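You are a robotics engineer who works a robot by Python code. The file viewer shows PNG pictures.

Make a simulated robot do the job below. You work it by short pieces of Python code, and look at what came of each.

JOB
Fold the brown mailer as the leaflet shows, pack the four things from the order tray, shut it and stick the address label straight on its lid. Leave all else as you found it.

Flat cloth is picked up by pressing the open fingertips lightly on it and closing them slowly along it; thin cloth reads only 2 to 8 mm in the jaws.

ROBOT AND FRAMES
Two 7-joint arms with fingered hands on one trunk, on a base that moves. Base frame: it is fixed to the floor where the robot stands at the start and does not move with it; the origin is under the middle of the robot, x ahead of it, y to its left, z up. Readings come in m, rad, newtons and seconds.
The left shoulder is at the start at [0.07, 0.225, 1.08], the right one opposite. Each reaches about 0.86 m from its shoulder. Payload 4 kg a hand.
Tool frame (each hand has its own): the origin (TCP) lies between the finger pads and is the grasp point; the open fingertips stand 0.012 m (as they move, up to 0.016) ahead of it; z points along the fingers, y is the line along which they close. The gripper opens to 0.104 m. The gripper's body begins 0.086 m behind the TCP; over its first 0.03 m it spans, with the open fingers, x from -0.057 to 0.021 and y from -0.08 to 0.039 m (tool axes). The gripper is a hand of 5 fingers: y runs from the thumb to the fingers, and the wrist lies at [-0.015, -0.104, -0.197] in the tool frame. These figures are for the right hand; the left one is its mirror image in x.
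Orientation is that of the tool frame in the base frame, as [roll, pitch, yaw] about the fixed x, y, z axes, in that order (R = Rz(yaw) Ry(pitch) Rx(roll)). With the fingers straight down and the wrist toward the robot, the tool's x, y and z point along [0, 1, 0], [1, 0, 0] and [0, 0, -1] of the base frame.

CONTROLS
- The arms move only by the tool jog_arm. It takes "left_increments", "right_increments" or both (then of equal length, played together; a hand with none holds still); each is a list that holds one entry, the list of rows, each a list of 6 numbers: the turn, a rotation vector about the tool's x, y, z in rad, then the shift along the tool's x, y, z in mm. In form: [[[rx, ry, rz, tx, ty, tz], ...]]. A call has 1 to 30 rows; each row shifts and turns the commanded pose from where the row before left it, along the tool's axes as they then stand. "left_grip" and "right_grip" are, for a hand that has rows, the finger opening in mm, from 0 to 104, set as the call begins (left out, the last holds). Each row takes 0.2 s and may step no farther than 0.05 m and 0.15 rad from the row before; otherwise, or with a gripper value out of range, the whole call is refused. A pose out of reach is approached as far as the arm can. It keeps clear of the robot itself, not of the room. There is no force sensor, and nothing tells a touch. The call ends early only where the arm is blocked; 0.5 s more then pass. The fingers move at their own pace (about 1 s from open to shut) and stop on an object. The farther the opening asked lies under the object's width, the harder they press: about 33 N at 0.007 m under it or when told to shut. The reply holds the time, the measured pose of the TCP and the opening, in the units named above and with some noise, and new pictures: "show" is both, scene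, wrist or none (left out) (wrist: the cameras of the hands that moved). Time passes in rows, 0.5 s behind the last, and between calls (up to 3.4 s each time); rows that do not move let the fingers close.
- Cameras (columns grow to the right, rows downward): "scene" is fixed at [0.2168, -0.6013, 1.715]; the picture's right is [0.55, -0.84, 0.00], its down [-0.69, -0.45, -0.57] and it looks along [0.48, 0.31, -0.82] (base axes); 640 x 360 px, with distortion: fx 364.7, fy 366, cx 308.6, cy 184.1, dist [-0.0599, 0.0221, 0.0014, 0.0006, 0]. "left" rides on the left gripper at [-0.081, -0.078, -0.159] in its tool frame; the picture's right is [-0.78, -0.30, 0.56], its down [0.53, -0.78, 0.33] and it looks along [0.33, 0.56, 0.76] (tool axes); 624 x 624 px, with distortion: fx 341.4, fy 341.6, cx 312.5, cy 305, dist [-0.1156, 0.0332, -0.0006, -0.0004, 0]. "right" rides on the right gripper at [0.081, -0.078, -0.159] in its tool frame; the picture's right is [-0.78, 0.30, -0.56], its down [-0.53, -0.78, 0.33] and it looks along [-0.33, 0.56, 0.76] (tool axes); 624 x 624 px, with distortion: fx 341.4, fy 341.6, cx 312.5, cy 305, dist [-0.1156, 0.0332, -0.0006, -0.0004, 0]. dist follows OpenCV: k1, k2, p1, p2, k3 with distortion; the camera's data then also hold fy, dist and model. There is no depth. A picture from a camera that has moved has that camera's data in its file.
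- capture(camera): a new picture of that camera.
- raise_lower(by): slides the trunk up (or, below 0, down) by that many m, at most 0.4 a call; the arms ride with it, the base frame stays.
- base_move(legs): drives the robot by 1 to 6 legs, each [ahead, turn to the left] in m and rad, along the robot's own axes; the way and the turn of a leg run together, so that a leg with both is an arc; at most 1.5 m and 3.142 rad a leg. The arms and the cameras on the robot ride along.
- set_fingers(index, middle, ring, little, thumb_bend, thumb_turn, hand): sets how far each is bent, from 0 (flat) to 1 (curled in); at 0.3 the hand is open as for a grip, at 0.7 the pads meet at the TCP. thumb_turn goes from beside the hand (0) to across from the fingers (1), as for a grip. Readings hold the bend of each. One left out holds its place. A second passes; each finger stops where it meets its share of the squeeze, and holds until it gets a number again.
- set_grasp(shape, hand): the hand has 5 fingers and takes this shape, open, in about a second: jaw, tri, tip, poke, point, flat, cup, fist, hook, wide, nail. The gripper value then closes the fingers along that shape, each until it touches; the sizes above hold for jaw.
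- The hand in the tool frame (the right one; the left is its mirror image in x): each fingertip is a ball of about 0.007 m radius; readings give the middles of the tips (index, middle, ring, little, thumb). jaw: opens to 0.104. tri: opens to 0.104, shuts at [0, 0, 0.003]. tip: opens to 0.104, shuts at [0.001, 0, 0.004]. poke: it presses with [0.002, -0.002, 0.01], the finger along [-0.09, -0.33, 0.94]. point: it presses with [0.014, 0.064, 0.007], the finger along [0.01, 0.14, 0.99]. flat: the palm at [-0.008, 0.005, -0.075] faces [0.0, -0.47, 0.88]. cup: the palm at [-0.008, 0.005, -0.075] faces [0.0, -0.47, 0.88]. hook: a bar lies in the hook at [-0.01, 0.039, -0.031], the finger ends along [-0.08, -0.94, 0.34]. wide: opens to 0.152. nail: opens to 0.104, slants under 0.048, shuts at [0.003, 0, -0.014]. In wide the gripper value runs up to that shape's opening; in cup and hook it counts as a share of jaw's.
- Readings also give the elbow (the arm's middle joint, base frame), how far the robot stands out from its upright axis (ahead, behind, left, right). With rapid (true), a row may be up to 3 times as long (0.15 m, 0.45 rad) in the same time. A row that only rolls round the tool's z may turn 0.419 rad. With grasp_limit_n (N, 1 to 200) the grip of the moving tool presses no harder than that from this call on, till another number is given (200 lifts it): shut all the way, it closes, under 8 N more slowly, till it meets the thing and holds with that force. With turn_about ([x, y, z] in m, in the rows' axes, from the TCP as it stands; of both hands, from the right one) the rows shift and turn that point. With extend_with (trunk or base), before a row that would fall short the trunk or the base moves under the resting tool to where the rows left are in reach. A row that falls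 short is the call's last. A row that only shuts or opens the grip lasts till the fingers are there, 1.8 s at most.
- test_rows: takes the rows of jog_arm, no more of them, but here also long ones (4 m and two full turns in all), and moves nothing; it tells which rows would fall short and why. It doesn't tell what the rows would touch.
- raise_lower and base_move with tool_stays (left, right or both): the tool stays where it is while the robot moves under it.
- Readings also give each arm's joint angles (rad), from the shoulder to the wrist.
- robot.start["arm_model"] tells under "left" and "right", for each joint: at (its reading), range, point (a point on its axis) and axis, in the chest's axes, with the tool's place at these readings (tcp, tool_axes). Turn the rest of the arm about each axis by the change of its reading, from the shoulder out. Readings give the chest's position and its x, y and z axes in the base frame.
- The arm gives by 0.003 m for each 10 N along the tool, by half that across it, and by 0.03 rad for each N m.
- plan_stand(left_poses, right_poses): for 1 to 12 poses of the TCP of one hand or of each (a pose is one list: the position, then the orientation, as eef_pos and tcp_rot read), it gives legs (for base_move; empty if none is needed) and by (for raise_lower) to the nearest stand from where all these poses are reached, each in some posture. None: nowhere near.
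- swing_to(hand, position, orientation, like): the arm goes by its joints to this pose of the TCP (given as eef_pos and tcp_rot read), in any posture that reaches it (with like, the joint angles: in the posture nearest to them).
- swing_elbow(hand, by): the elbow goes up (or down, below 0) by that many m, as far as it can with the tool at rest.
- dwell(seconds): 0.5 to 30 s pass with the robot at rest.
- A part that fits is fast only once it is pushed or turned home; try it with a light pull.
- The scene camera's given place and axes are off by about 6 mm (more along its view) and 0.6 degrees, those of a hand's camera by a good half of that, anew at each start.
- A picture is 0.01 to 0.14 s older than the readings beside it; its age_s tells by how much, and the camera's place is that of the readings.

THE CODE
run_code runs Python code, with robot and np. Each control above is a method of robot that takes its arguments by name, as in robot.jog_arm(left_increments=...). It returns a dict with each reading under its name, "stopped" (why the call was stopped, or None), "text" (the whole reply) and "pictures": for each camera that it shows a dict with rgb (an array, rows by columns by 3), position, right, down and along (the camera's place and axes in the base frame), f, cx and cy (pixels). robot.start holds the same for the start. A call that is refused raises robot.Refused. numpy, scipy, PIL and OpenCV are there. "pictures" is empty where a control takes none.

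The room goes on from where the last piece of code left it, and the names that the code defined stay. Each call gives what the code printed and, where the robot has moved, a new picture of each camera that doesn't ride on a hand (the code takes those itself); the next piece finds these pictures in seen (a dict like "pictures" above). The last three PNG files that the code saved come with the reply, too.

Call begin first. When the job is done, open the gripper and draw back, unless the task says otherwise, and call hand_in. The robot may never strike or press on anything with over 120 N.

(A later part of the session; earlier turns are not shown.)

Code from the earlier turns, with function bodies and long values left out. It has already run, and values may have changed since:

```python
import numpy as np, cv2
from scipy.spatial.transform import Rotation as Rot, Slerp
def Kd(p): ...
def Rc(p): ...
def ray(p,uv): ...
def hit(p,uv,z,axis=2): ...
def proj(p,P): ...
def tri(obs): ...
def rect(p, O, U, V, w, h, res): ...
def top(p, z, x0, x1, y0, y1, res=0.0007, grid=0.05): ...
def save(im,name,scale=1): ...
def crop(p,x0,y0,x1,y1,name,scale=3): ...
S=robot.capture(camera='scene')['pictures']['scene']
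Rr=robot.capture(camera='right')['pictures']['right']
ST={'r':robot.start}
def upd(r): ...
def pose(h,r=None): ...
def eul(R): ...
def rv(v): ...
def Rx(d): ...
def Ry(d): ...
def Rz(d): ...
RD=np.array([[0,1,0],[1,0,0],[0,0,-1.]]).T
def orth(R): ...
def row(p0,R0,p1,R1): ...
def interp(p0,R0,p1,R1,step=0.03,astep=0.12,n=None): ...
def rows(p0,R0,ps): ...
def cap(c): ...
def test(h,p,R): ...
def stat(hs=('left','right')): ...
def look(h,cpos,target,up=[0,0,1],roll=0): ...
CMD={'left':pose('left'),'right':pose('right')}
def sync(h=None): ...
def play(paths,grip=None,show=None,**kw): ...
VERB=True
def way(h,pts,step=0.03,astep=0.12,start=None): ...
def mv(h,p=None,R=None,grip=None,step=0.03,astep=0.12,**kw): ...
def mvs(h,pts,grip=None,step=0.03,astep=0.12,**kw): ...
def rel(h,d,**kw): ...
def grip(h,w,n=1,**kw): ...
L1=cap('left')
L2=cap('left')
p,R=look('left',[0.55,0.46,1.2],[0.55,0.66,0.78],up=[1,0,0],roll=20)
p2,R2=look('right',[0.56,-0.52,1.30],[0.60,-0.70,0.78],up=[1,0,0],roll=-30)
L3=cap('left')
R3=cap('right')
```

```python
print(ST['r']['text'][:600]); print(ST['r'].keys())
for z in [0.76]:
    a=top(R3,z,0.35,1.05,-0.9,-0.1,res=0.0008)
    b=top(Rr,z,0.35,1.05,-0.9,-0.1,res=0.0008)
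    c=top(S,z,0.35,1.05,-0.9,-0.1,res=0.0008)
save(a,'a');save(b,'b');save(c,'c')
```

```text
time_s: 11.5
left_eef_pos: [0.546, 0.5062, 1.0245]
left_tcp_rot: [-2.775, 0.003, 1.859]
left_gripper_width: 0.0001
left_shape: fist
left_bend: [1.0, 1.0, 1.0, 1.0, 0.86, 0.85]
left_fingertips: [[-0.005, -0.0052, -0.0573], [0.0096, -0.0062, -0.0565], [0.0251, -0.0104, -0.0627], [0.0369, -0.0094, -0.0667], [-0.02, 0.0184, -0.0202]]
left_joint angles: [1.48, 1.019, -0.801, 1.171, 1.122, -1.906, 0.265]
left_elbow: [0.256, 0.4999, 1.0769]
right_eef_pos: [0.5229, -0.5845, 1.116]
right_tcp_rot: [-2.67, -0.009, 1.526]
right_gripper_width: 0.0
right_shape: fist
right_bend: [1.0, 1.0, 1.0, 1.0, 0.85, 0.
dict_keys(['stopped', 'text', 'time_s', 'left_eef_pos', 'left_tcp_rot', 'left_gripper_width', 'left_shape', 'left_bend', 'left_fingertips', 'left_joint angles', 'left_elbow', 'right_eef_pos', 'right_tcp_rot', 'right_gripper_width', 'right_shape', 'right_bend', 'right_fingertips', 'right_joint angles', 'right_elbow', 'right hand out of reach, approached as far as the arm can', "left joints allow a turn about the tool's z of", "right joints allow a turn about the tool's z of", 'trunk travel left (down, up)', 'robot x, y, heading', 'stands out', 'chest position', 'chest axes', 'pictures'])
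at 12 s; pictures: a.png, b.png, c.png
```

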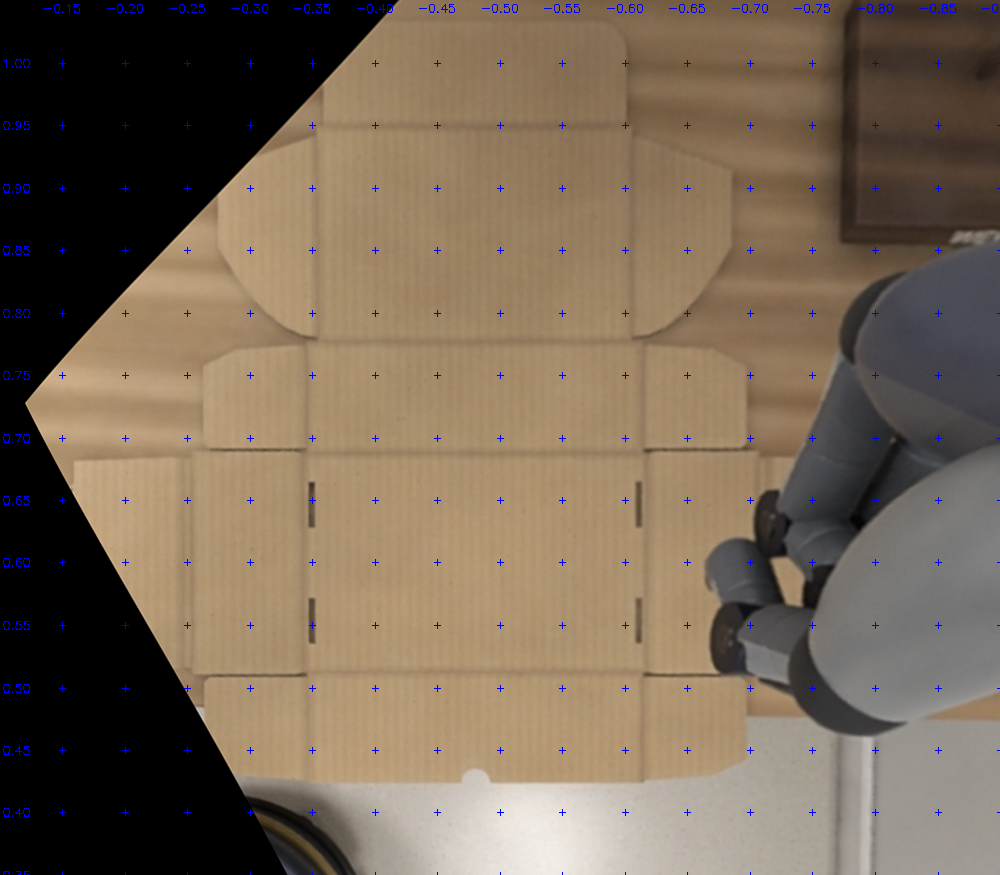

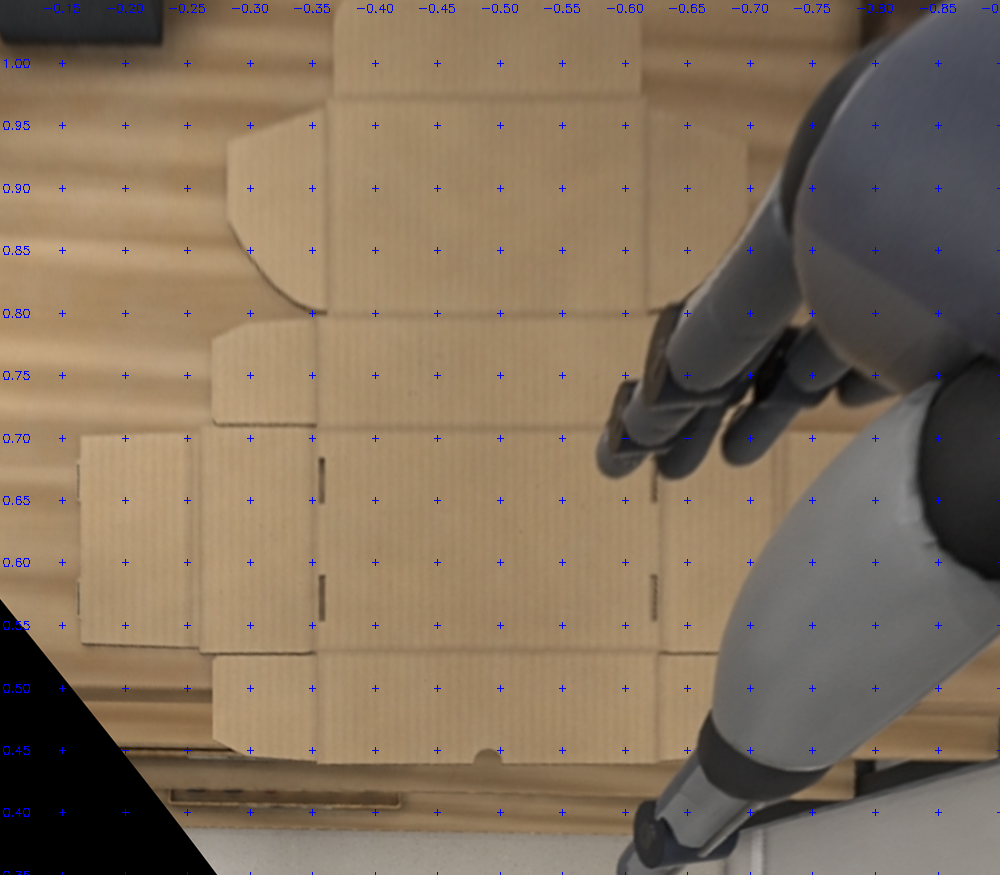

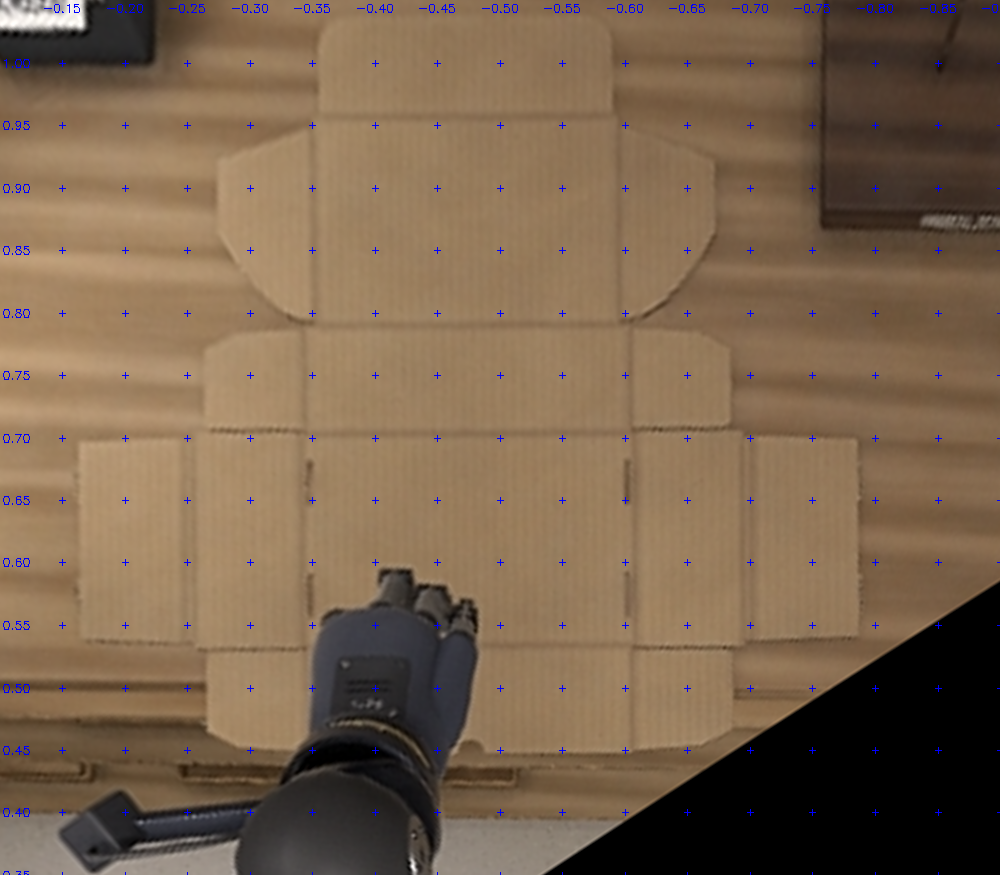

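```python
print(ST['r']['text'][600:])
def play(paths,grip=None,show=None,**kw):
    n=max(len(v) for v in paths.values())
    paths={h:list(v)+[v[-1]]*(n-len(v)) for h,v in paths.items()}
    r=None;ST['ok']=True
    for i in range(0,n,30):
        a=dict(kw)
        for h,v in paths.items():
            a[h+'_increments']=[rows(*CMD[h],v[i:i+30])]
            if grip and h in grip and i==0: a[h+'_grip']=float(grip[h])
        if show and i+30>=n: a['show']=show
        r=upd(robot.jog_arm(**a))
        for h,v in paths.items(): CMD[h]=v[i:i+30][-1]
        odd=[k for k in r if k not in robot.start and 'joints allow' not in k]
        for k in odd: print('NOTE',k,r[k])
        if r.get('stopped') or any('reach' in k for k in odd):
            ST['ok']=False
            for h in paths: sync(h)
            break
    for h in paths:
        p,R=pose(h); e=(p-CMD[h][0])*1000; ea=np.degrees(Rot.from_matrix(R@CMD[h][1].T).as_rotvec())
        if VERB or np.linalg.norm(e)>3 or np.linalg.norm(ea)>1.5: print(h,'at',p,'err mm',e.round(1),'deg',ea.round(1),'w',r[h+'_gripper_width'])
    return r
sync()
r=upd(robot.raise_lower(by=0.2));sync();stat()
play({'left':way('left',[([0.36,0.26,1.05],RD)]),'right':way('right',[([0.36,-0.26,1.05],RD)])})
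stat();print(ST['r']['stands out'])
```

```text
85]
right_fingertips: [[0.0058, -0.0045, -0.0583], [-0.0091, -0.0068, -0.0573], [-0.0251, -0.0101, -0.0629], [-0.0368, -0.0089, -0.067], [0.0188, 0.018, -0.0187]]
right_joint angles: [-0.976, 2.485, 0.445, 0.127, 2.456, -1.803, -0.569]
right_elbow: [0.3012, -0.4181, 1.2122]
right hand out of reach, approached as far as the arm can: row 8 (row 8: the arm is stretched; short by 0.023 m and 0.07 rad)
left joints allow a turn about the tool's z of: [1.047, -1.571]
right joints allow a turn about the tool's z of: [0.0, 0.0]
trunk travel left (down, up): [-0.575, 0.365]
robot x, y, heading: [-0.0008, -0.0002, -0.003]
stands out: [0.614, 0.27, 0.581, 0.653]
chest position: [0.0005, -0.0003, 1.0788]
chest axes: [[1.0, 0.0, -0.0006], [0.0, 1.0, -0.0001], [0.0006, 0.0001, 1.0]]
left [0.5449 0.5054 1.2243] [-2.775  0.004  1.86 ] w 0.0001 q [ 1.496  1.03  -0.836  1.173  1.145 -1.892  0.272] elb [0.2517, 0.4998, 1.2766]
right [ 0.5239 -0.5851  1.3142] [-2.669 -0.01   1.524] w 0.0 q [-0.977  2.485  0.431  0.127  2.47  -1.801 -0.569] elb [0.3021, -0.4186, 1.4119]
t 14.8 base [-0.0008, -0.0002, -0.003] chest [0.0003, -0.0004, 1.2792]
NOTE left hand out of reach, approached as far as the arm can row 11 (row 11: joint 4 at its end (1 is at the shoulder); short by 0.021 m and 0.035 rad)
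left at [0.3885 0.2956 1.0732] err mm [0. 0. 0.] deg [0. 0. 0.] w 0.0001
right at [ 0.4032 -0.3439  1.1201] err mm [0. 0. 0.] deg [0. 0. 0.] w 0.0
left [0.3885 0.2956 1.0732] [-3.082  0.005  1.611] w 0.0001 q [ 0.862  1.51  -0.862  2.506  1.038 -1.302  1.084] elb [0.1058, 0.5522, 1.2666]
right [ 0.4032 -0.3439  1.1201] [-3.017 -0.005  1.565] w 0.0 q [ 0.12   1.953 -0.129  2.325  1.461 -0.929  0.852] elb [0.0736, -0.53, 1.4017]
t 18.5 base [-0.0008, -0.0002, -0.003] chest [0.0003, -0.001, 1.2794]
[0.456, 0.27, 0.622, 0.612]
at 18 s; pictures: scene
```

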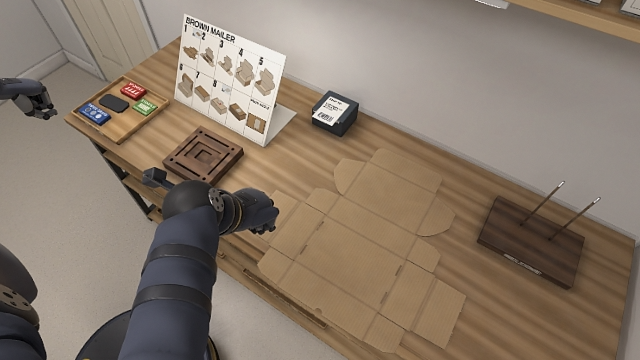

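```python
S4=seen['scene']
print('table far right corner',hit(S4,(634,239),0.785),hit(S4,(617,358),0.785))
print(tri([(S4,(634,239)),(R3,(912/1.6,358/1.6))]))
print('wall-floor in R3',hit(R3,(500/1.6,655/1.6),0.0),hit(R3,(290/1.6,995/1.6),0.0))
h4=r'''
AM=robot.start['arm_model']
def fk(h,q,full=False):
    m=AM[h];R=np.eye(3);t=np.zeros(3);pts=[];ax=[]
    for i in range(7):
        a=np.array(m['axis'][i]);a=a/np.linalg.norm(a);p=np.array(m['point'][i])
        pts.append(R@p+t);ax.append(R@a)
        Ri=rv(a*(q[i]-m['at'][i]))
        t=t+R@(p-Ri@p);R=R@Ri
    P=R@np.array(m['tcp'])+t;Q=R@orth(np.array(m['tool_axes']).T)
    return (P,Q,np.array(pts),np.array(ax)) if full else (P,Q)
def chest(r=None):
    r=r or ST['r'];return np.array(r['chest position']),orth(np.array(r['chest axes']).T)
def ik(h,p,R,q0=None,ch=None,it=80,margin=0.03,qref=None):
    c,C=ch or chest();p=C.T@(np.array(p)-c);R=C.T@R
    q=np.array(ST['r'][h+'_joint angles'] if q0 is None else q0,float)
    lo,hi=np.array(AM[h]['range']).T;lo=lo+margin;hi=hi-margin
    for k in range(it):
        P,Q,pts,ax=fk(h,q,True)
        e=np.r_[p-P,0.3*Rot.from_matrix(R@Q.T).as_rotvec()]
        if np.linalg.norm(e)<2e-4 and (qref is None or k>25):break
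        J=np.r_[np.cross(ax,P-pts).T,0.3*ax.T]
        for _ in range(3):
            Ji=J.T@np.linalg.inv(J@J.T+1e-4*np.eye(6))
            dq=Ji@e
            if qref is not None and k<25: dq+=(np.eye(7)-Ji@J)@(np.array(qref)-q)*0.3*(np.abs(J).sum(0)>0)
            b=((q<=lo+1e-9)&(dq<0))|((q>=hi-1e-9)&(dq>0))
            if not b.any():break
            J[:,b]=0
        dq*=min(1,0.3/max(1e-9,np.abs(dq).max()))
        q=np.clip(q+dq,lo,hi)
    P,Q,pts,ax=fk(h,q,True)
    e=np.r_[p-P,0.3*Rot.from_matrix(R@Q.T).as_rotvec()]
    return q,np.linalg.norm(e),pts@C.T+c
'''
open('/workdir/h4.py','w').write(h4);exec(h4)
c,C=chest()
for h in ['left','right']:
    P,Q,pts,ax=fk(h,ST['r'][h+'_joint angles'],True)
    print(C@P+c,pose(h)[0],np.degrees(Rot.from_matrix(C@Q@pose(h)[1].T).as_rotvec()))
    print((pts@C.T+c))
    print('in tool',(pts-P)@Q, ax[-1]@Q)
```

```text
table far right corner [ 1.1126 -1.1419  0.785 ] [ 0.7392 -1.143   0.785 ]
(array([ 1.066 , -1.1179,  0.8242]), [2.3521604751224148, 3.2522986473170956])
wall-floor in R3 [ 0.3398 -1.1902  0.    ] [-0.6713 -1.1331  0.    ]
[0.3877 0.2941 1.073 ] [0.3885 0.2956 1.0732] [ 0.0498 -0.0757 -0.0329]
[[0.0702 0.1542 1.2794]
 [0.0702 0.2242 1.2794]
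 [0.0748 0.3229 1.2755]
 [0.1055 0.5526 1.2664]
 [0.1773 0.4814 1.269 ]
 [0.2944 0.3062 1.2759]
 [0.3249 0.3072 1.2302]]
in tool [[-0.128  -0.3342 -0.1868]
 [-0.0581 -0.3315 -0.1872]
 [ 0.0404 -0.3228 -0.1842]
 [ 0.2687 -0.2826 -0.1784]
 [ 0.1947 -0.214  -0.1848]
 [ 0.015  -0.1044 -0.1973]
 [ 0.015  -0.0713 -0.1534]] [ 0.     -0.6018 -0.7986]
[ 0.4026 -0.3453  1.12  ] [ 0.4032 -0.3439  1.1201] [0.0543 0.0417 0.0135]
[[ 0.0702 -0.1558  1.2795]
 [ 0.0702 -0.2258  1.2795]
 [ 0.0658 -0.3177  1.3162]
 [ 0.0754 -0.533   1.4018]
 [ 0.1637 -0.4876  1.382 ]
 [ 0.3236 -0.3611  1.3286]
 [ 0.3509 -0.3609  1.2809]]
in tool [[ 0.1886 -0.3507 -0.1155]
 [ 0.1186 -0.3503 -0.116 ]
 [ 0.0269 -0.3589 -0.1525]
 [-0.1879 -0.359  -0.2399]
 [-0.1421 -0.2691 -0.2311]
 [-0.015  -0.1044 -0.1972]
 [-0.015  -0.0713 -0.1533]] [0.0001 0.6018 0.7987]
at 18 s; pictures: none, as the robot has not moved
```

```python
r=upd(robot.base_move(legs=[[0,-1.5678],[0.44,0],[0,1.5708]]));sync();stat()
print(r['text'].split('time_s')[0])
```

```text
left [ 0.3901 -0.146   1.0739] [-3.09   0.007  1.624] w 0.0001 q [ 0.859  1.513 -0.86   2.508  1.033 -1.297  1.089] elb [0.1046, 0.1095, 1.2659]
right [ 0.4108 -0.7857  1.1212] [-3.018 -0.004  1.578] w 0.0 q [ 0.124  1.951 -0.133  2.327  1.461 -0.93   0.852] elb [0.0839, -0.9772, 1.4016]
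t 28.7 base [0.0084, -0.446, 0.008] chest [0.0045, -0.4451, 1.2803]
at 29 s; pictures: scene
```

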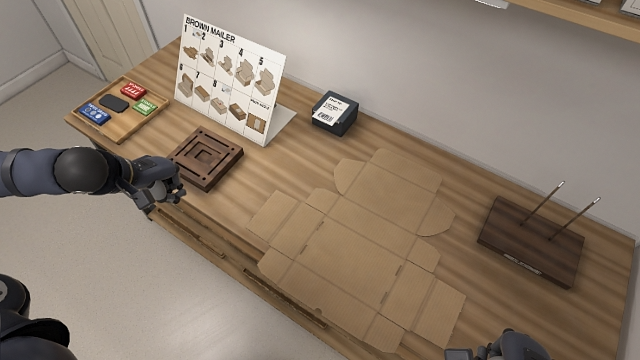

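```python
VERB=False
def settle(t=0.5):
    return upd(robot.dwell(seconds=t))
def shot(h):
    p=cap(h);p['hand']=h;p['tcp']=pose(h);return p
S5=cap('scene')
views=[]
def feas(h,p,R):
    q,e,pts=ik(h,p,R);return e<1e-3
plan={'right':[([0.45,-0.62,1.0],RD),([0.50,-0.70,0.93],Rz(30)@RD),([0.60,-0.66,0.97],Rz(60)@Ry(10)@RD),([0.55,-0.60,0.92],Rz(20)@Ry(20)@RD),([0.50,-0.60,0.92],Rz(-10)@Ry(-15)@RD),([0.62,-0.62,1.0],Rz(85)@RD)],
      'left':[([0.45,-0.33,1.0],RD),([0.50,-0.25,0.93],Rz(-30)@RD),([0.60,-0.29,0.97],Rz(-60)@Ry(10)@RD),([0.55,-0.35,0.92],Rz(-20)@Ry(20)@RD),([0.50,-0.35,0.92],Rz(10)@Ry(-15)@RD),([0.62,-0.33,1.0],Rz(-85)@RD)]}
for h in plan:
    print([feas(h,np.array(p),R) for p,R in plan[h]])
```

```text
[np.True_, np.True_, np.False_, np.False_, np.False_, np.False_]
[np.True_, np.True_, np.True_, np.True_, np.True_, np.True_]
at 29 s; pictures: none, as the robot has not moved
```

```python
mv('right',[0.45,-0.72,1.0],RD)
r=upd(robot.swing_elbow(hand='right',by=-0.15));sync('right');stat()
for p,R in plan['right']:
    mv('right',p,R);settle();views.append(shot('right'));print(ST['ok'],ST['r']['right_joint angles'],ST['r']['chest position'])
mv('right',[0.45,-0.75,1.0],RD)
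for p,R in plan['left']:
    mv('left',p,R);settle();views.append(shot('left'));print(ST['ok'],ST['r']['left_joint angles'],ST['r']['chest position'])
mv('left',[0.45,-0.15,1.0],RD)
def sheet(ims,nc,name,scale=1):
    ims=[i['rgb'] if isinstance(i,dict) else i for i in ims]
    while len(ims)%nc: ims.append(np.zeros_like(ims[0]))
    save(np.vstack([np.hstack(ims[i:i+nc]) for i in range(0,len(ims),nc)]),name,scale)
sheet(views[:6],3,'a');sheet(views[6:],3,'b')
```

```text
left [ 0.3907 -0.1461  1.0737] [-3.089  0.007  1.624] w 0.0001 q [ 0.862  1.511 -0.857  2.508  1.038 -1.3    1.087] elb [0.1038, 0.1106, 1.2653]
right [ 0.4517 -0.7202  0.9991] [-3.139 -0.002  1.572] w 0.0 q [-1.072  1.908  0.679  2.334  0.688 -0.951  1.436] elb [0.1963, -0.9742, 1.3232]
t 31.3 base [0.0085, -0.4461, 0.008] chest [0.0056, -0.4442, 1.2791]
True [-1.087, 2.395, 0.677, 2.36, 0.668, -1.044, 1.943] [0.0062, -0.4452, 1.2804]
True [-1.107, 2.25, 0.394, 1.991, 0.429, -0.283, 1.438] [0.005, -0.4451, 1.2819]
NOTE right hand out of reach, approached as far as the arm can row 5 (row 5: joint 1, 2 at its end (1 is at the shoulder); short by 0.013 m and 0.052 rad)
False [-1.154, 2.569, 0.506, 1.499, -0.52, 0.438, 2.264] [0.0054, -0.4436, 1.2791]
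NOTE right hand out of reach, approached as far as the arm can row 1 (row 1: joint 1, 2 at its end (1 is at the shoulder); short by 0.008 m and 0.052 rad)
False [-1.15, 2.569, 0.515, 1.529, -0.63, 0.419, 2.423] [0.0063, -0.4449, 1.2781]
NOTE right hand out of reach, approached as far as the arm can row 2 (row 2: joint 2, 7 at its end (1 is at the shoulder); short by 0.006 m and 0.052 rad)
False [-1.101, 2.569, 0.442, 1.688, -1.028, 0.192, 2.971] [0.0071, -0.4446, 1.2793]
NOTE right hand out of reach, approached as far as the arm can row 4 (row 4: joint 1, 2 at its end (1 is at the shoulder); short by 0.011 m and 0.105 rad)
False [-1.171, 2.548, 0.56, 1.51, -0.393, 0.428, 2.066] [0.007, -0.445, 1.2811]
True [0.883, 0.696, -1.15, 2.297, 0.501, -1.707, 1.274] [0.0066, -0.4443, 1.2804]
True [0.855, 1.009, -1.197, 2.007, 0.831, -0.922, 0.525] [0.0065, -0.444, 1.2807]
True [1.166, 0.627, -1.229, 1.393, 1.408, -1.162, -0.384] [0.0064, -0.445, 1.2789]
True [1.121, 0.494, -1.353, 1.543, 0.995, -1.319, 0.672] [0.0067, -0.4439, 1.2795]
True [0.885, 0.574, -1.497, 2.058, 0.019, -1.609, 1.607] [0.0058, -0.4447, 1.2779]
True [1.398, 0.527, -1.524, 1.131, 2.007, -1.101, -1.049] [0.0056, -0.4445, 1.2803]
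left at [ 0.4534 -0.1499  1.0007] err mm [3.4 0.1 0.7] deg [-0.1  0.2  0.2] w 0.0001
at 62 s; pictures: scene, a.png, b.png
```

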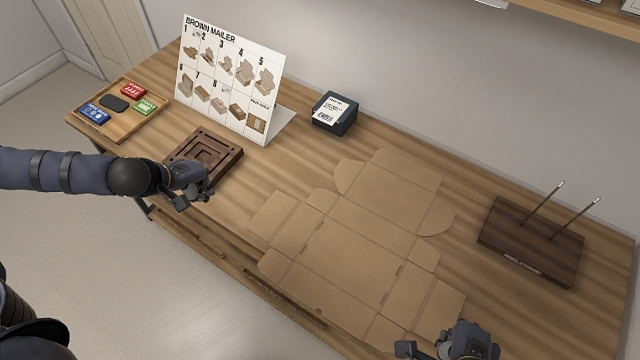

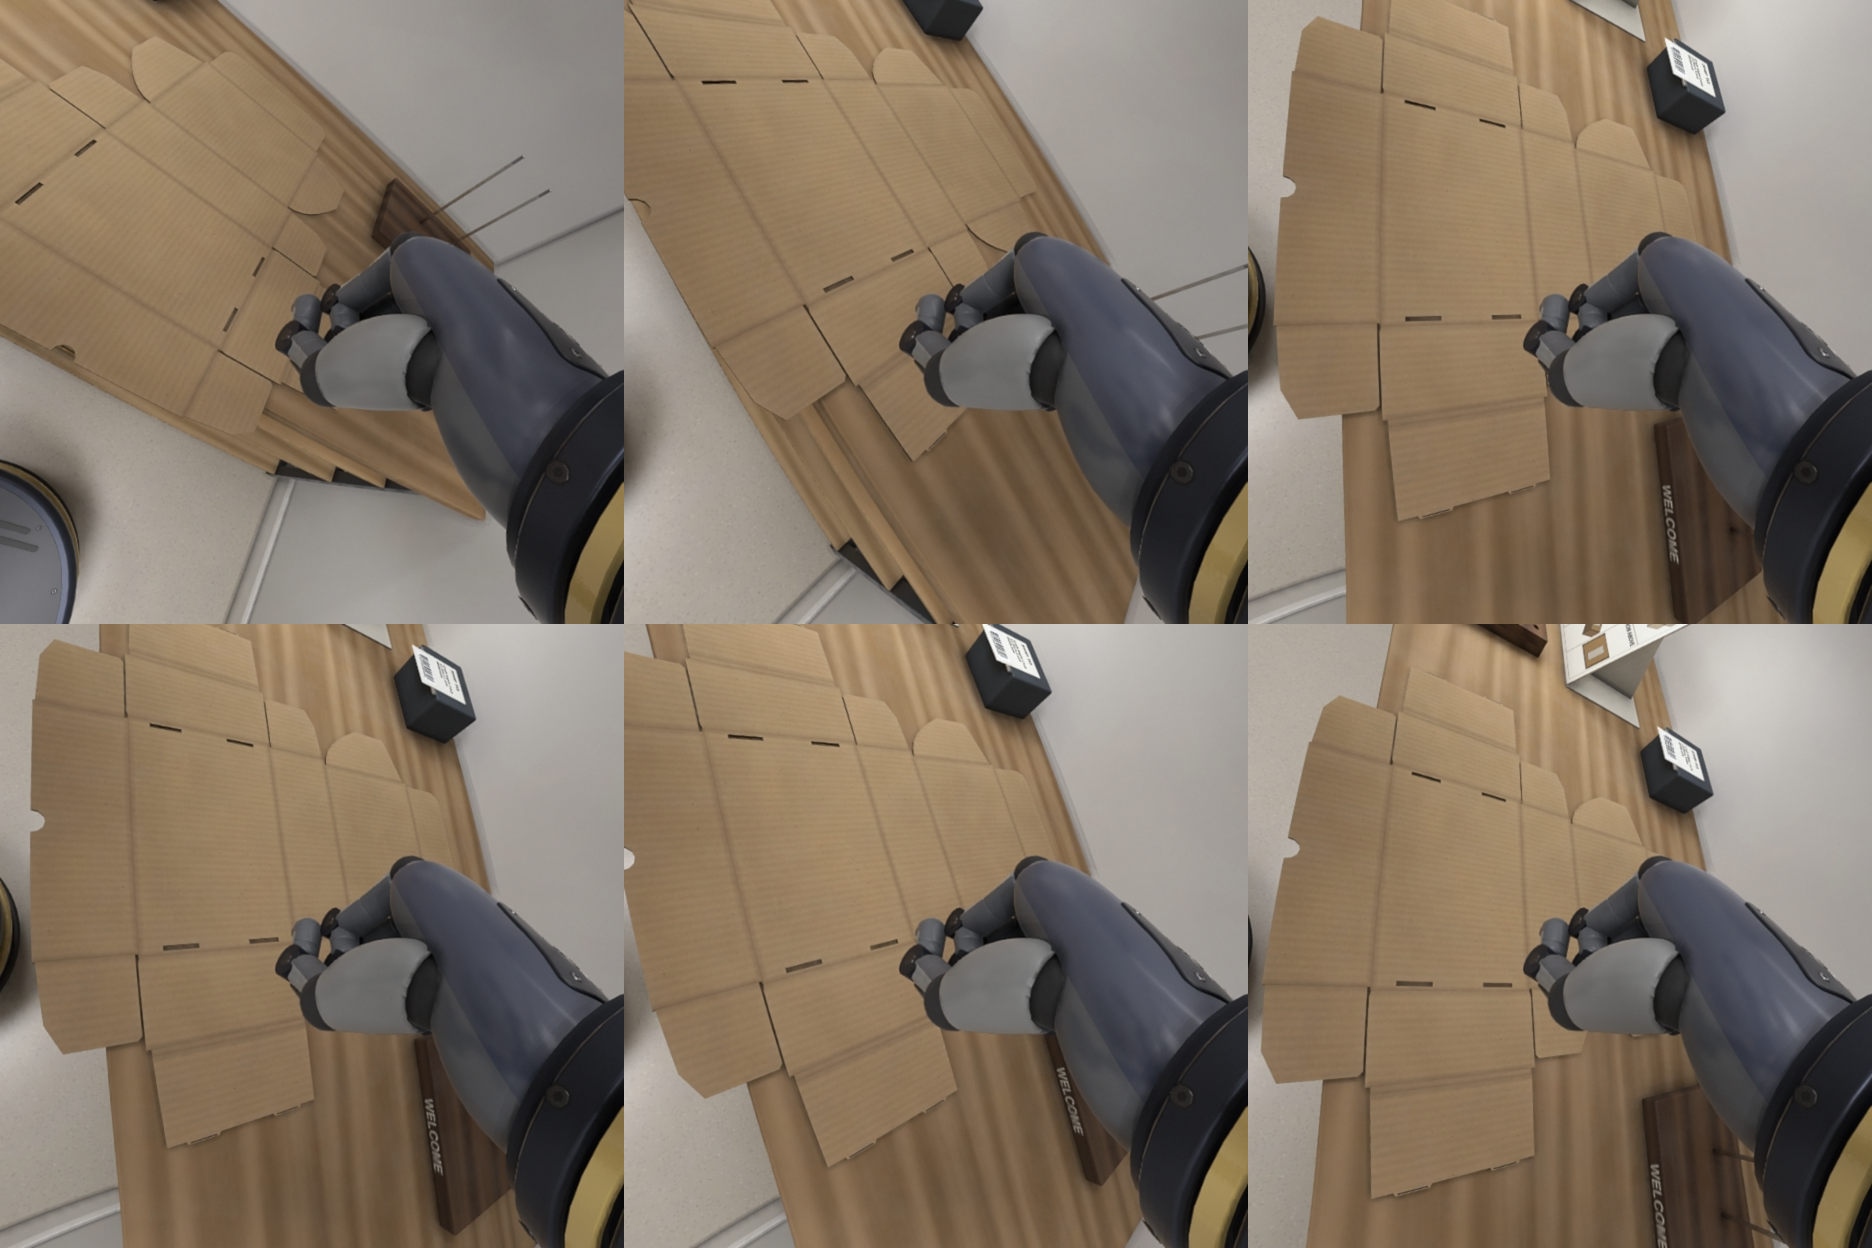

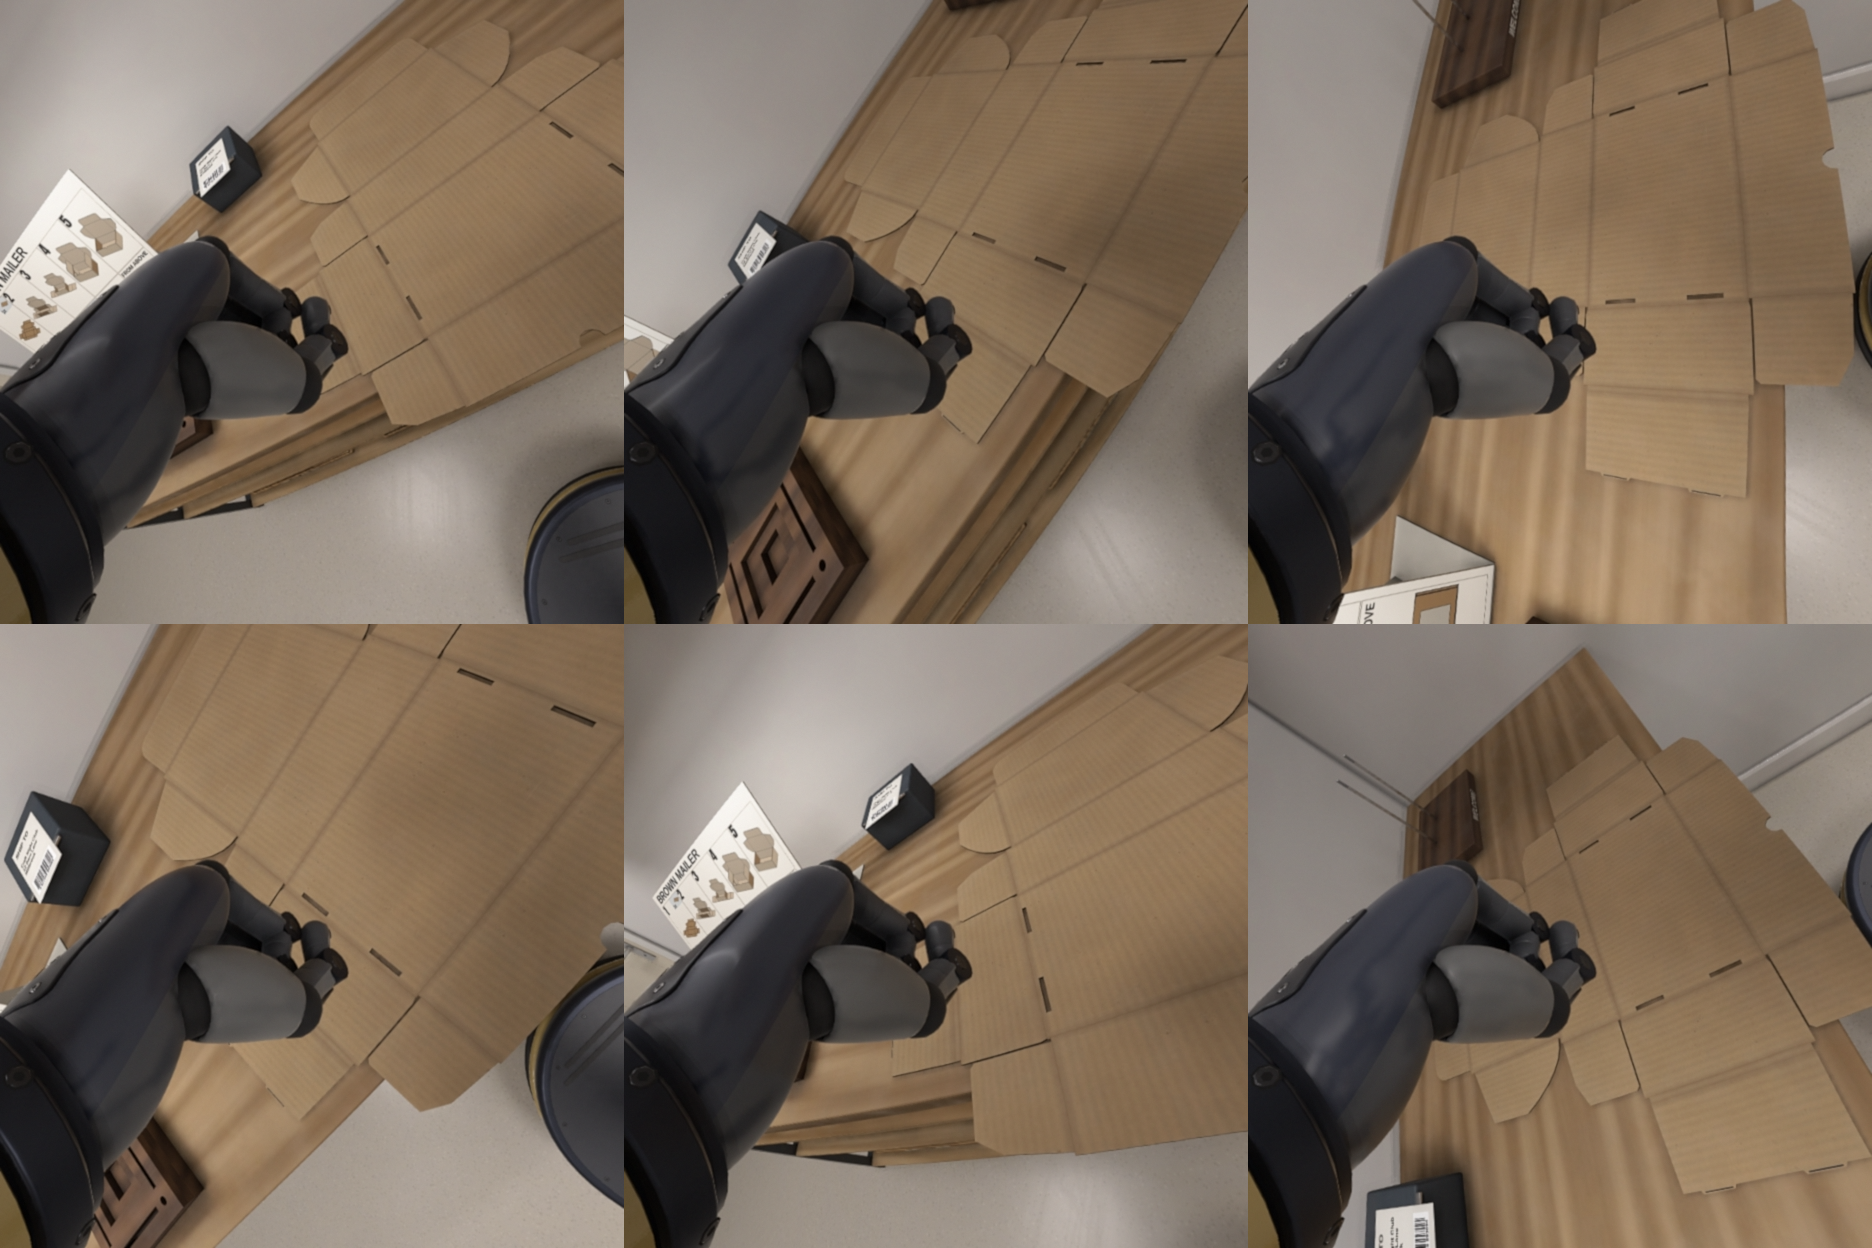

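```python
r=upd(robot.swing_to(hand='right',position=[0.45,-0.74,1.0],orientation=eul(RD),like=[0.8,1.2,-1.1,2.2,0.8,-1.3,1.1]));sync('right');stat()
vs=views+[dict(R3,hand='right'),dict(Rr,hand='right')]
a=top(views[2],0.785,0.40,1.05,-0.85,-0.10,res=0.0006)
b=top(views[8],0.785,0.40,1.05,-0.85,-0.10,res=0.0006)
save(a,'a');save(b,'b')
```

```text
left [ 0.4517 -0.1508  0.9973] [-3.133 -0.001  1.574] w 0.0001 q [ 1.354  1.36  -1.662  2.297  0.737 -1.056  1.171] elb [0.158, 0.1001, 1.2572]
right [ 0.4489 -0.7397  0.9973] [-3.138  0.002  1.571] w 0.0 q [ 0.742  1.372 -1.011  2.316  0.731 -1.127  1.073] elb [0.1409, -0.99, 1.2261]
t 65.4 base [0.0084, -0.4461, 0.008] chest [0.0058, -0.4445, 1.2819]
at 65 s; pictures: scene, a.png, b.png
```

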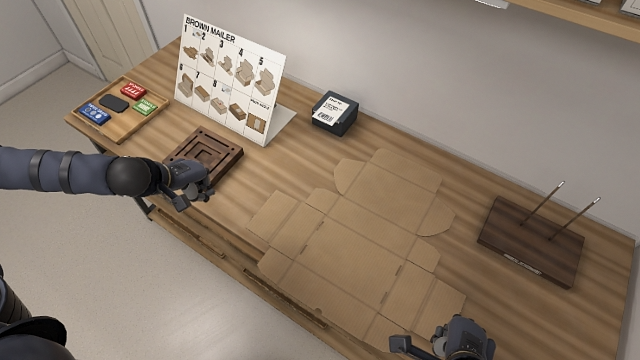

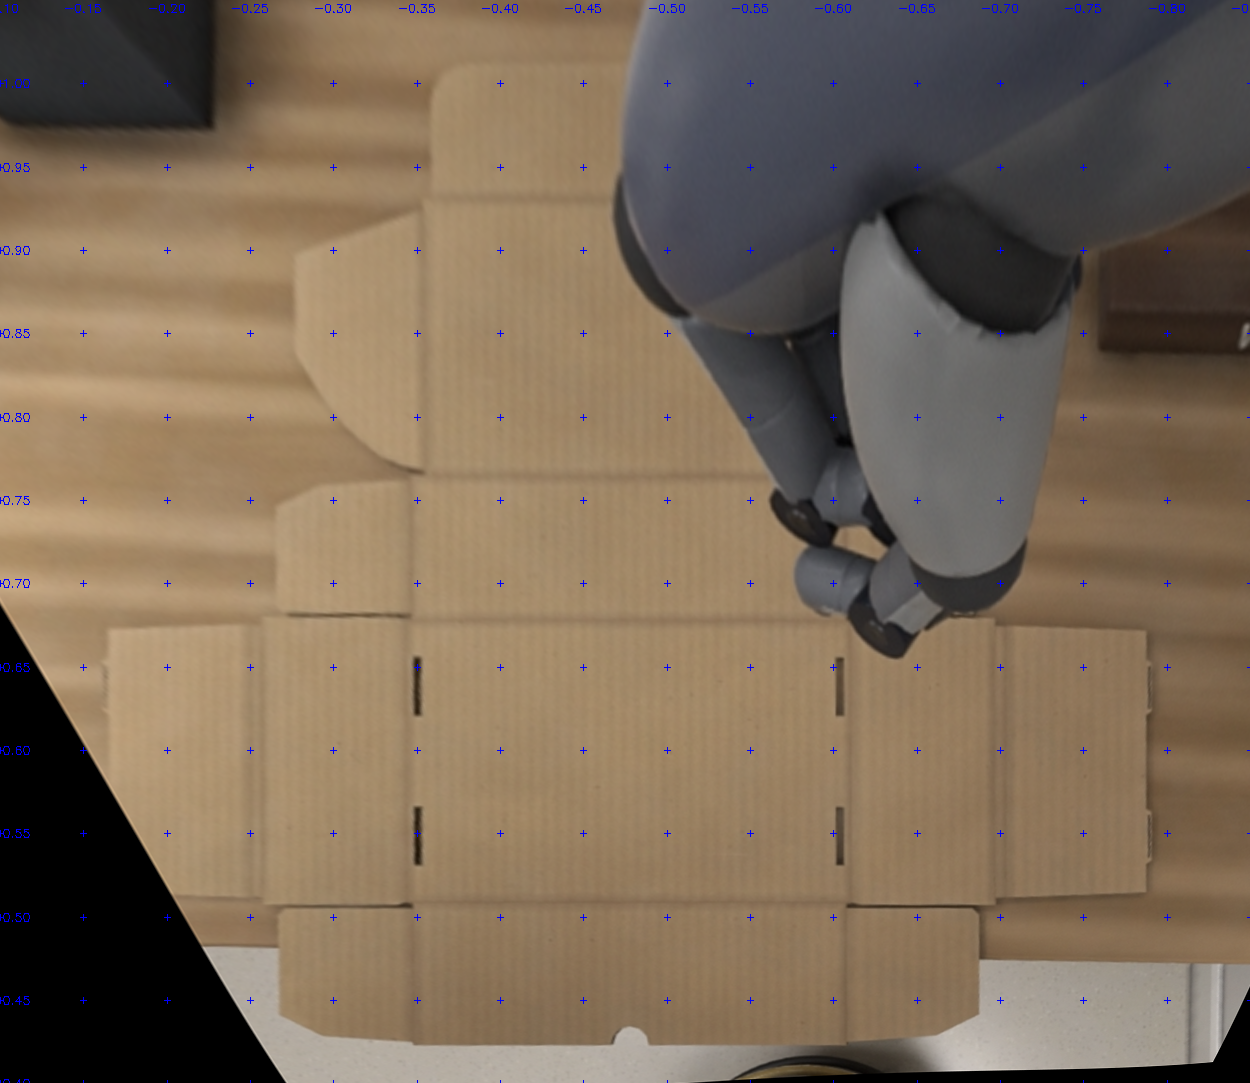

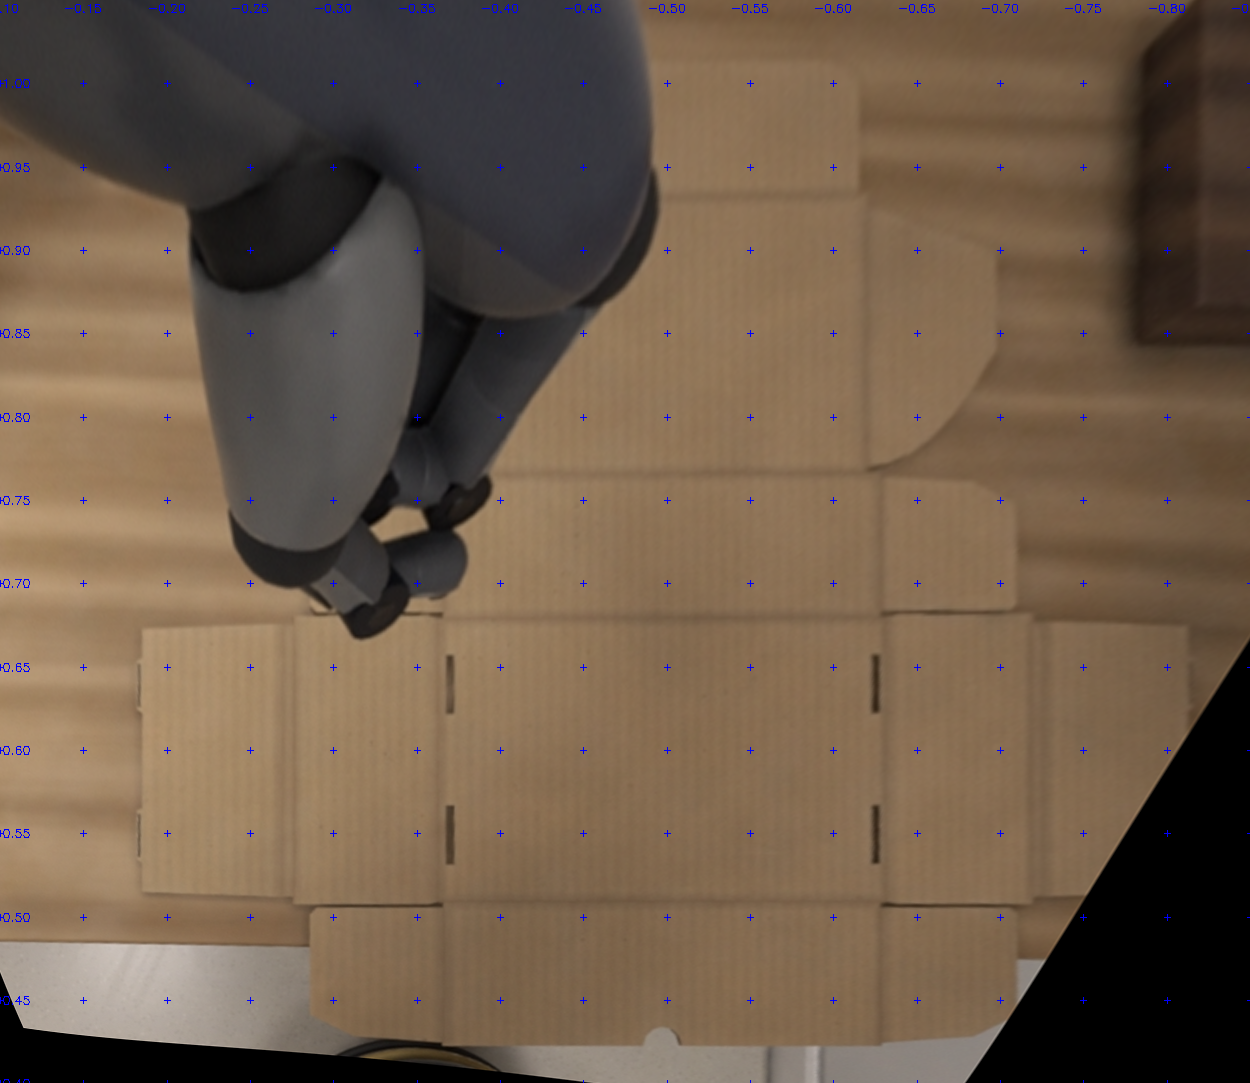

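```python
from scipy.optimize import least_squares
def gray(im):
    g=cv2.cvtColor(im,cv2.COLOR_RGB2GRAY).astype(np.float32);g=np.log(g+5)
    return cv2.GaussianBlur(g,(0,0),1.5)-cv2.GaussianBlur(g,(0,0),12)
z0=0.80;res=0.0005
X0,X1,Y0,Y1=0.38,1.05,-0.85,-0.12
def T(p): return top(p,z0,X0,X1,Y0,Y1,res=res,grid=0)
def px(P): return np.array([(Y1-P[1])/res,(X1-P[0])/res])
def wd(u): return np.array([X1-u[1]*res,Y1-u[0]*res,z0])
def handmask(p):
    m=np.full((624,624,3),255,np.uint8)
    poly=np.array([(265,345),(285,285),(330,275),(385,225),(430,225),(624,355),(624,624),(495,624),(500,500),(420,420),(320,420)])
    if p['hand']=='left': poly=np.c_[624-poly[:,0],poly[:,1]]
    cv2.fillPoly(m,[poly.astype(np.int32)],(0,0,0));return m
# features by reference view (pixel in the 0.6 mm top views above)
def f06(u,v,p): # to world at z0
    P=np.array([1.05-v*0.0006,-0.10-u*0.0006,0.785]);return hit(p,proj(p,P),z0)
feats=[(views[2],f06(u,v,views[2])) for u,v in [(417,686),(417,836),(840,686),(840,836),(410,905),(848,905),(410,615),(422,472),(275,612),(268,905),(985,905)]]
feats+=[(views[8],f06(u,v,views[8])) for u,v in [(882,612),(868,468),(1020,612)]]
G={id(p):gray(T(p)) for p in vs+[S5]}
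M={id(p):T(dict(p,rgb=handmask(p)))[...,0]>200 for p in vs}
M[id(S5)]=T(dict(S5,rgb=np.full_like(S5['rgb'],255)))[...,0]>200
obs=[]
for fi,(pr,P) in enumerate(feats):
    u=px(P).round().astype(int);w=44
    tpl=G[id(pr)][u[1]-w:u[1]+w+1,u[0]-w:u[0]+w+1]
    for vi,p in enumerate(vs+[S5]):
        s=46
        sub=G[id(p)][u[1]-w-s:u[1]+w+s+1,u[0]-w-s:u[0]+w+s+1]
        c=cv2.matchTemplate(sub,tpl,cv2.TM_CCOEFF_NORMED)
        _,mx,_,l=cv2.minMaxLoc(c);uu=u+np.array(l)-s
        ok=M[id(p)][uu[1]-w:uu[1]+w,uu[0]-w:uu[0]+w].mean()>0.99
        if ok and mx>0.6: obs.append((fi,vi,proj(p,wd(uu)),mx))
print(len(obs))
allv=vs+[S5]
def corr(p,x):
    # x: shift (camera axes), turn (camera axes)
    C=Rc(p).T;C2=orth(C)@rv(x[3:])
    return dict(p,position=np.array(p['position'])+C@x[:3],right=C2[:,0],down=C2[:,1],along=C2[:,2])
def resid(x):
    cs={'left':x[0:6],'right':x[6:12],'scene':x[12:18]};z=x[18];F=x[19:].reshape(-1,2)
    cv=[corr(p,cs[p.get('hand','scene')]) for p in allv]
    r=[proj(cv[vi],np.r_[F[fi],z])-uv for fi,vi,uv,m in obs]
    pr=np.r_[x[0:3]/0.003,x[3:6]/0.005,x[6:9]/0.003,x[9:12]/0.005,x[12:15]/0.007,x[15:18]/0.01]
    return np.r_[np.ravel(r),pr*1.5]
x0=np.r_[np.zeros(18),z0,np.ravel([P[:2] for _,P in feats])]
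sol=least_squares(resid,x0,loss='soft_l1',x_scale=0.003)
x=sol.x;print(x[:6],x[6:12],x[12:18],x[18]);print(x[19:].reshape(-1,2))
e=resid(x)[:-18].reshape(-1,2)
for vi in range(len(allv)):
    k=[i for i,o in enumerate(obs) if o[1]==vi];print(vi,len(k),e[k].mean(0),e[k].std(0))
```

```text
146
[ 0.0006 -0.0007  0.0056 -0.0086 -0.0009  0.0004] [ 0.0026  0.0029  0.0049 -0.0011 -0.0009 -0.0037] [ 0.0001  0.0036 -0.0003 -0.0089  0.001   0.0017] 0.7940878796557558
[[ 0.6358 -0.3652]
 [ 0.5495 -0.3652]
 [ 0.6369 -0.609 ]
 [ 0.5506 -0.6088]
 [ 0.5098 -0.361 ]
 [ 0.5107 -0.6132]
 [ 0.6764 -0.3614]
 [ 0.7584 -0.3679]
 [ 0.6777 -0.2841]
 [ 0.5095 -0.2798]
 [ 0.511  -0.6926]
 [ 0.6775 -0.6118]
 [ 0.7601 -0.6038]
 [ 0.6776 -0.6903]]
0 9 [-0.0351 -0.136 ] [0.1476 0.1971]
1 12 [-0.0198  0.3893] [0.2591 0.3075]
2 10 [-0.6573 -0.238 ] [0.1903 0.3481]
3 10 [0.6437 0.0077] [0.2487 0.1791]
4 10 [-0.0023  0.398 ] [0.329  0.4579]
5 11 [-0.0805 -0.1986] [0.2035 0.1089]
6 9 [0.4173 0.4246] [0.2152 0.2517]
7 10 [-1.0167 -0.1128] [0.3661 0.3404]
8 11 [ 0.587  -0.9322] [0.2321 2.2206]
9 5 [0.0912 0.2392] [0.7494 0.7536]
10 6 [-0.2401 -0.4967] [0.3211 0.2556]
11 12 [-0.0092  0.3047] [0.2844 0.2114]
12 11 [0.1476 0.0576] [0.1508 0.1913]
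13 7 [ 0.0206 -0.3476] [0.2263 0.1173]
14 13 [0.0049 0.0273] [0.0879 0.1361]
at 65 s; pictures: none, as the robot has not moved
```

```python
CAL={'left':x[0:6].copy(),'right':x[6:12].copy(),'scene':x[12:18].copy()}
def shot(c):
    p=robot.capture(camera=c)['pictures'][c];p=corr(p,CAL[c]);p['hand']=c;return p
def tips(h,r=None):
    r=r or ST['r'];p,R=pose(h,r);return np.array(r[h+'_fingertips'])@R.T+p
r=upd(robot.set_grasp(shape='poke',hand='left'));print(r['left_bend'],r['left_fingertips'])
mv('left',[0.60,-0.44,0.86],RD)
mv('left',[0.60,-0.44,0.816],RD,step=0.01);settle()
for z in np.arange(0.814,0.795,-0.0015):
    r=mv('left',[0.60,-0.44,z]);
    print(round(z,4),pose('left')[0],tips('left')[0],r['left_bend'][0],r['chest position'][2])
    if pose('left')[0][2]-z>0.003:break
save(shot('right'),'right');save(shot('left'),'left')
```

```text
[0.7, 0.9, 0.93, 0.92, 1.0, 0.93] [[-0.0017, 0.003, 0.004], [0.0089, -0.003, -0.0417], [0.0246, -0.0073, -0.0524], [0.0383, -0.0082, -0.0558], [-0.0118, 0.0012, -0.0389]]
left at [ 0.6022 -0.4427  0.8609] err mm [ 2.2 -2.7  0.9] deg [0.3 0.3 0.2] w 0.0001
0.814 [ 0.6014 -0.4414  0.8158] [ 0.6023 -0.4439  0.8128] 0.71 1.2811
0.8125 [ 0.5997 -0.4396  0.8121] [ 0.6006 -0.4421  0.8091] 0.71 1.2811
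0.811 [ 0.6008 -0.4405  0.8108] [ 0.6017 -0.443   0.8078] 0.71 1.2811
0.8095 [ 0.6009 -0.439   0.8081] [ 0.6018 -0.4415  0.8051] 0.71 1.2811
0.808 [ 0.6012 -0.4414  0.8068] [ 0.6021 -0.4439  0.8038] 0.71 1.2806
0.8065 [ 0.6    -0.4409  0.8056] [ 0.6009 -0.4434  0.8026] 0.71 1.2806
0.805 [ 0.6011 -0.4405  0.8044] [ 0.602  -0.443   0.8014] 0.71 1.2806
0.8035 [ 0.5995 -0.4418  0.805 ] [ 0.6004 -0.4443  0.802 ] 0.71 1.2807
0.802 [ 0.601  -0.4416  0.8041] [ 0.6022 -0.4432  0.8015] 0.71 1.2807
left at [ 0.6011 -0.4417  0.8041] err mm [ 1.1 -1.7  3.6] deg [-0.1 -0.1  0.1] w 0.0001
0.8005 [ 0.6011 -0.4417  0.8041] [ 0.6004 -0.4436  0.8007] 0.71 1.2807
at 78 s; pictures: scene, right.png, left.png
```

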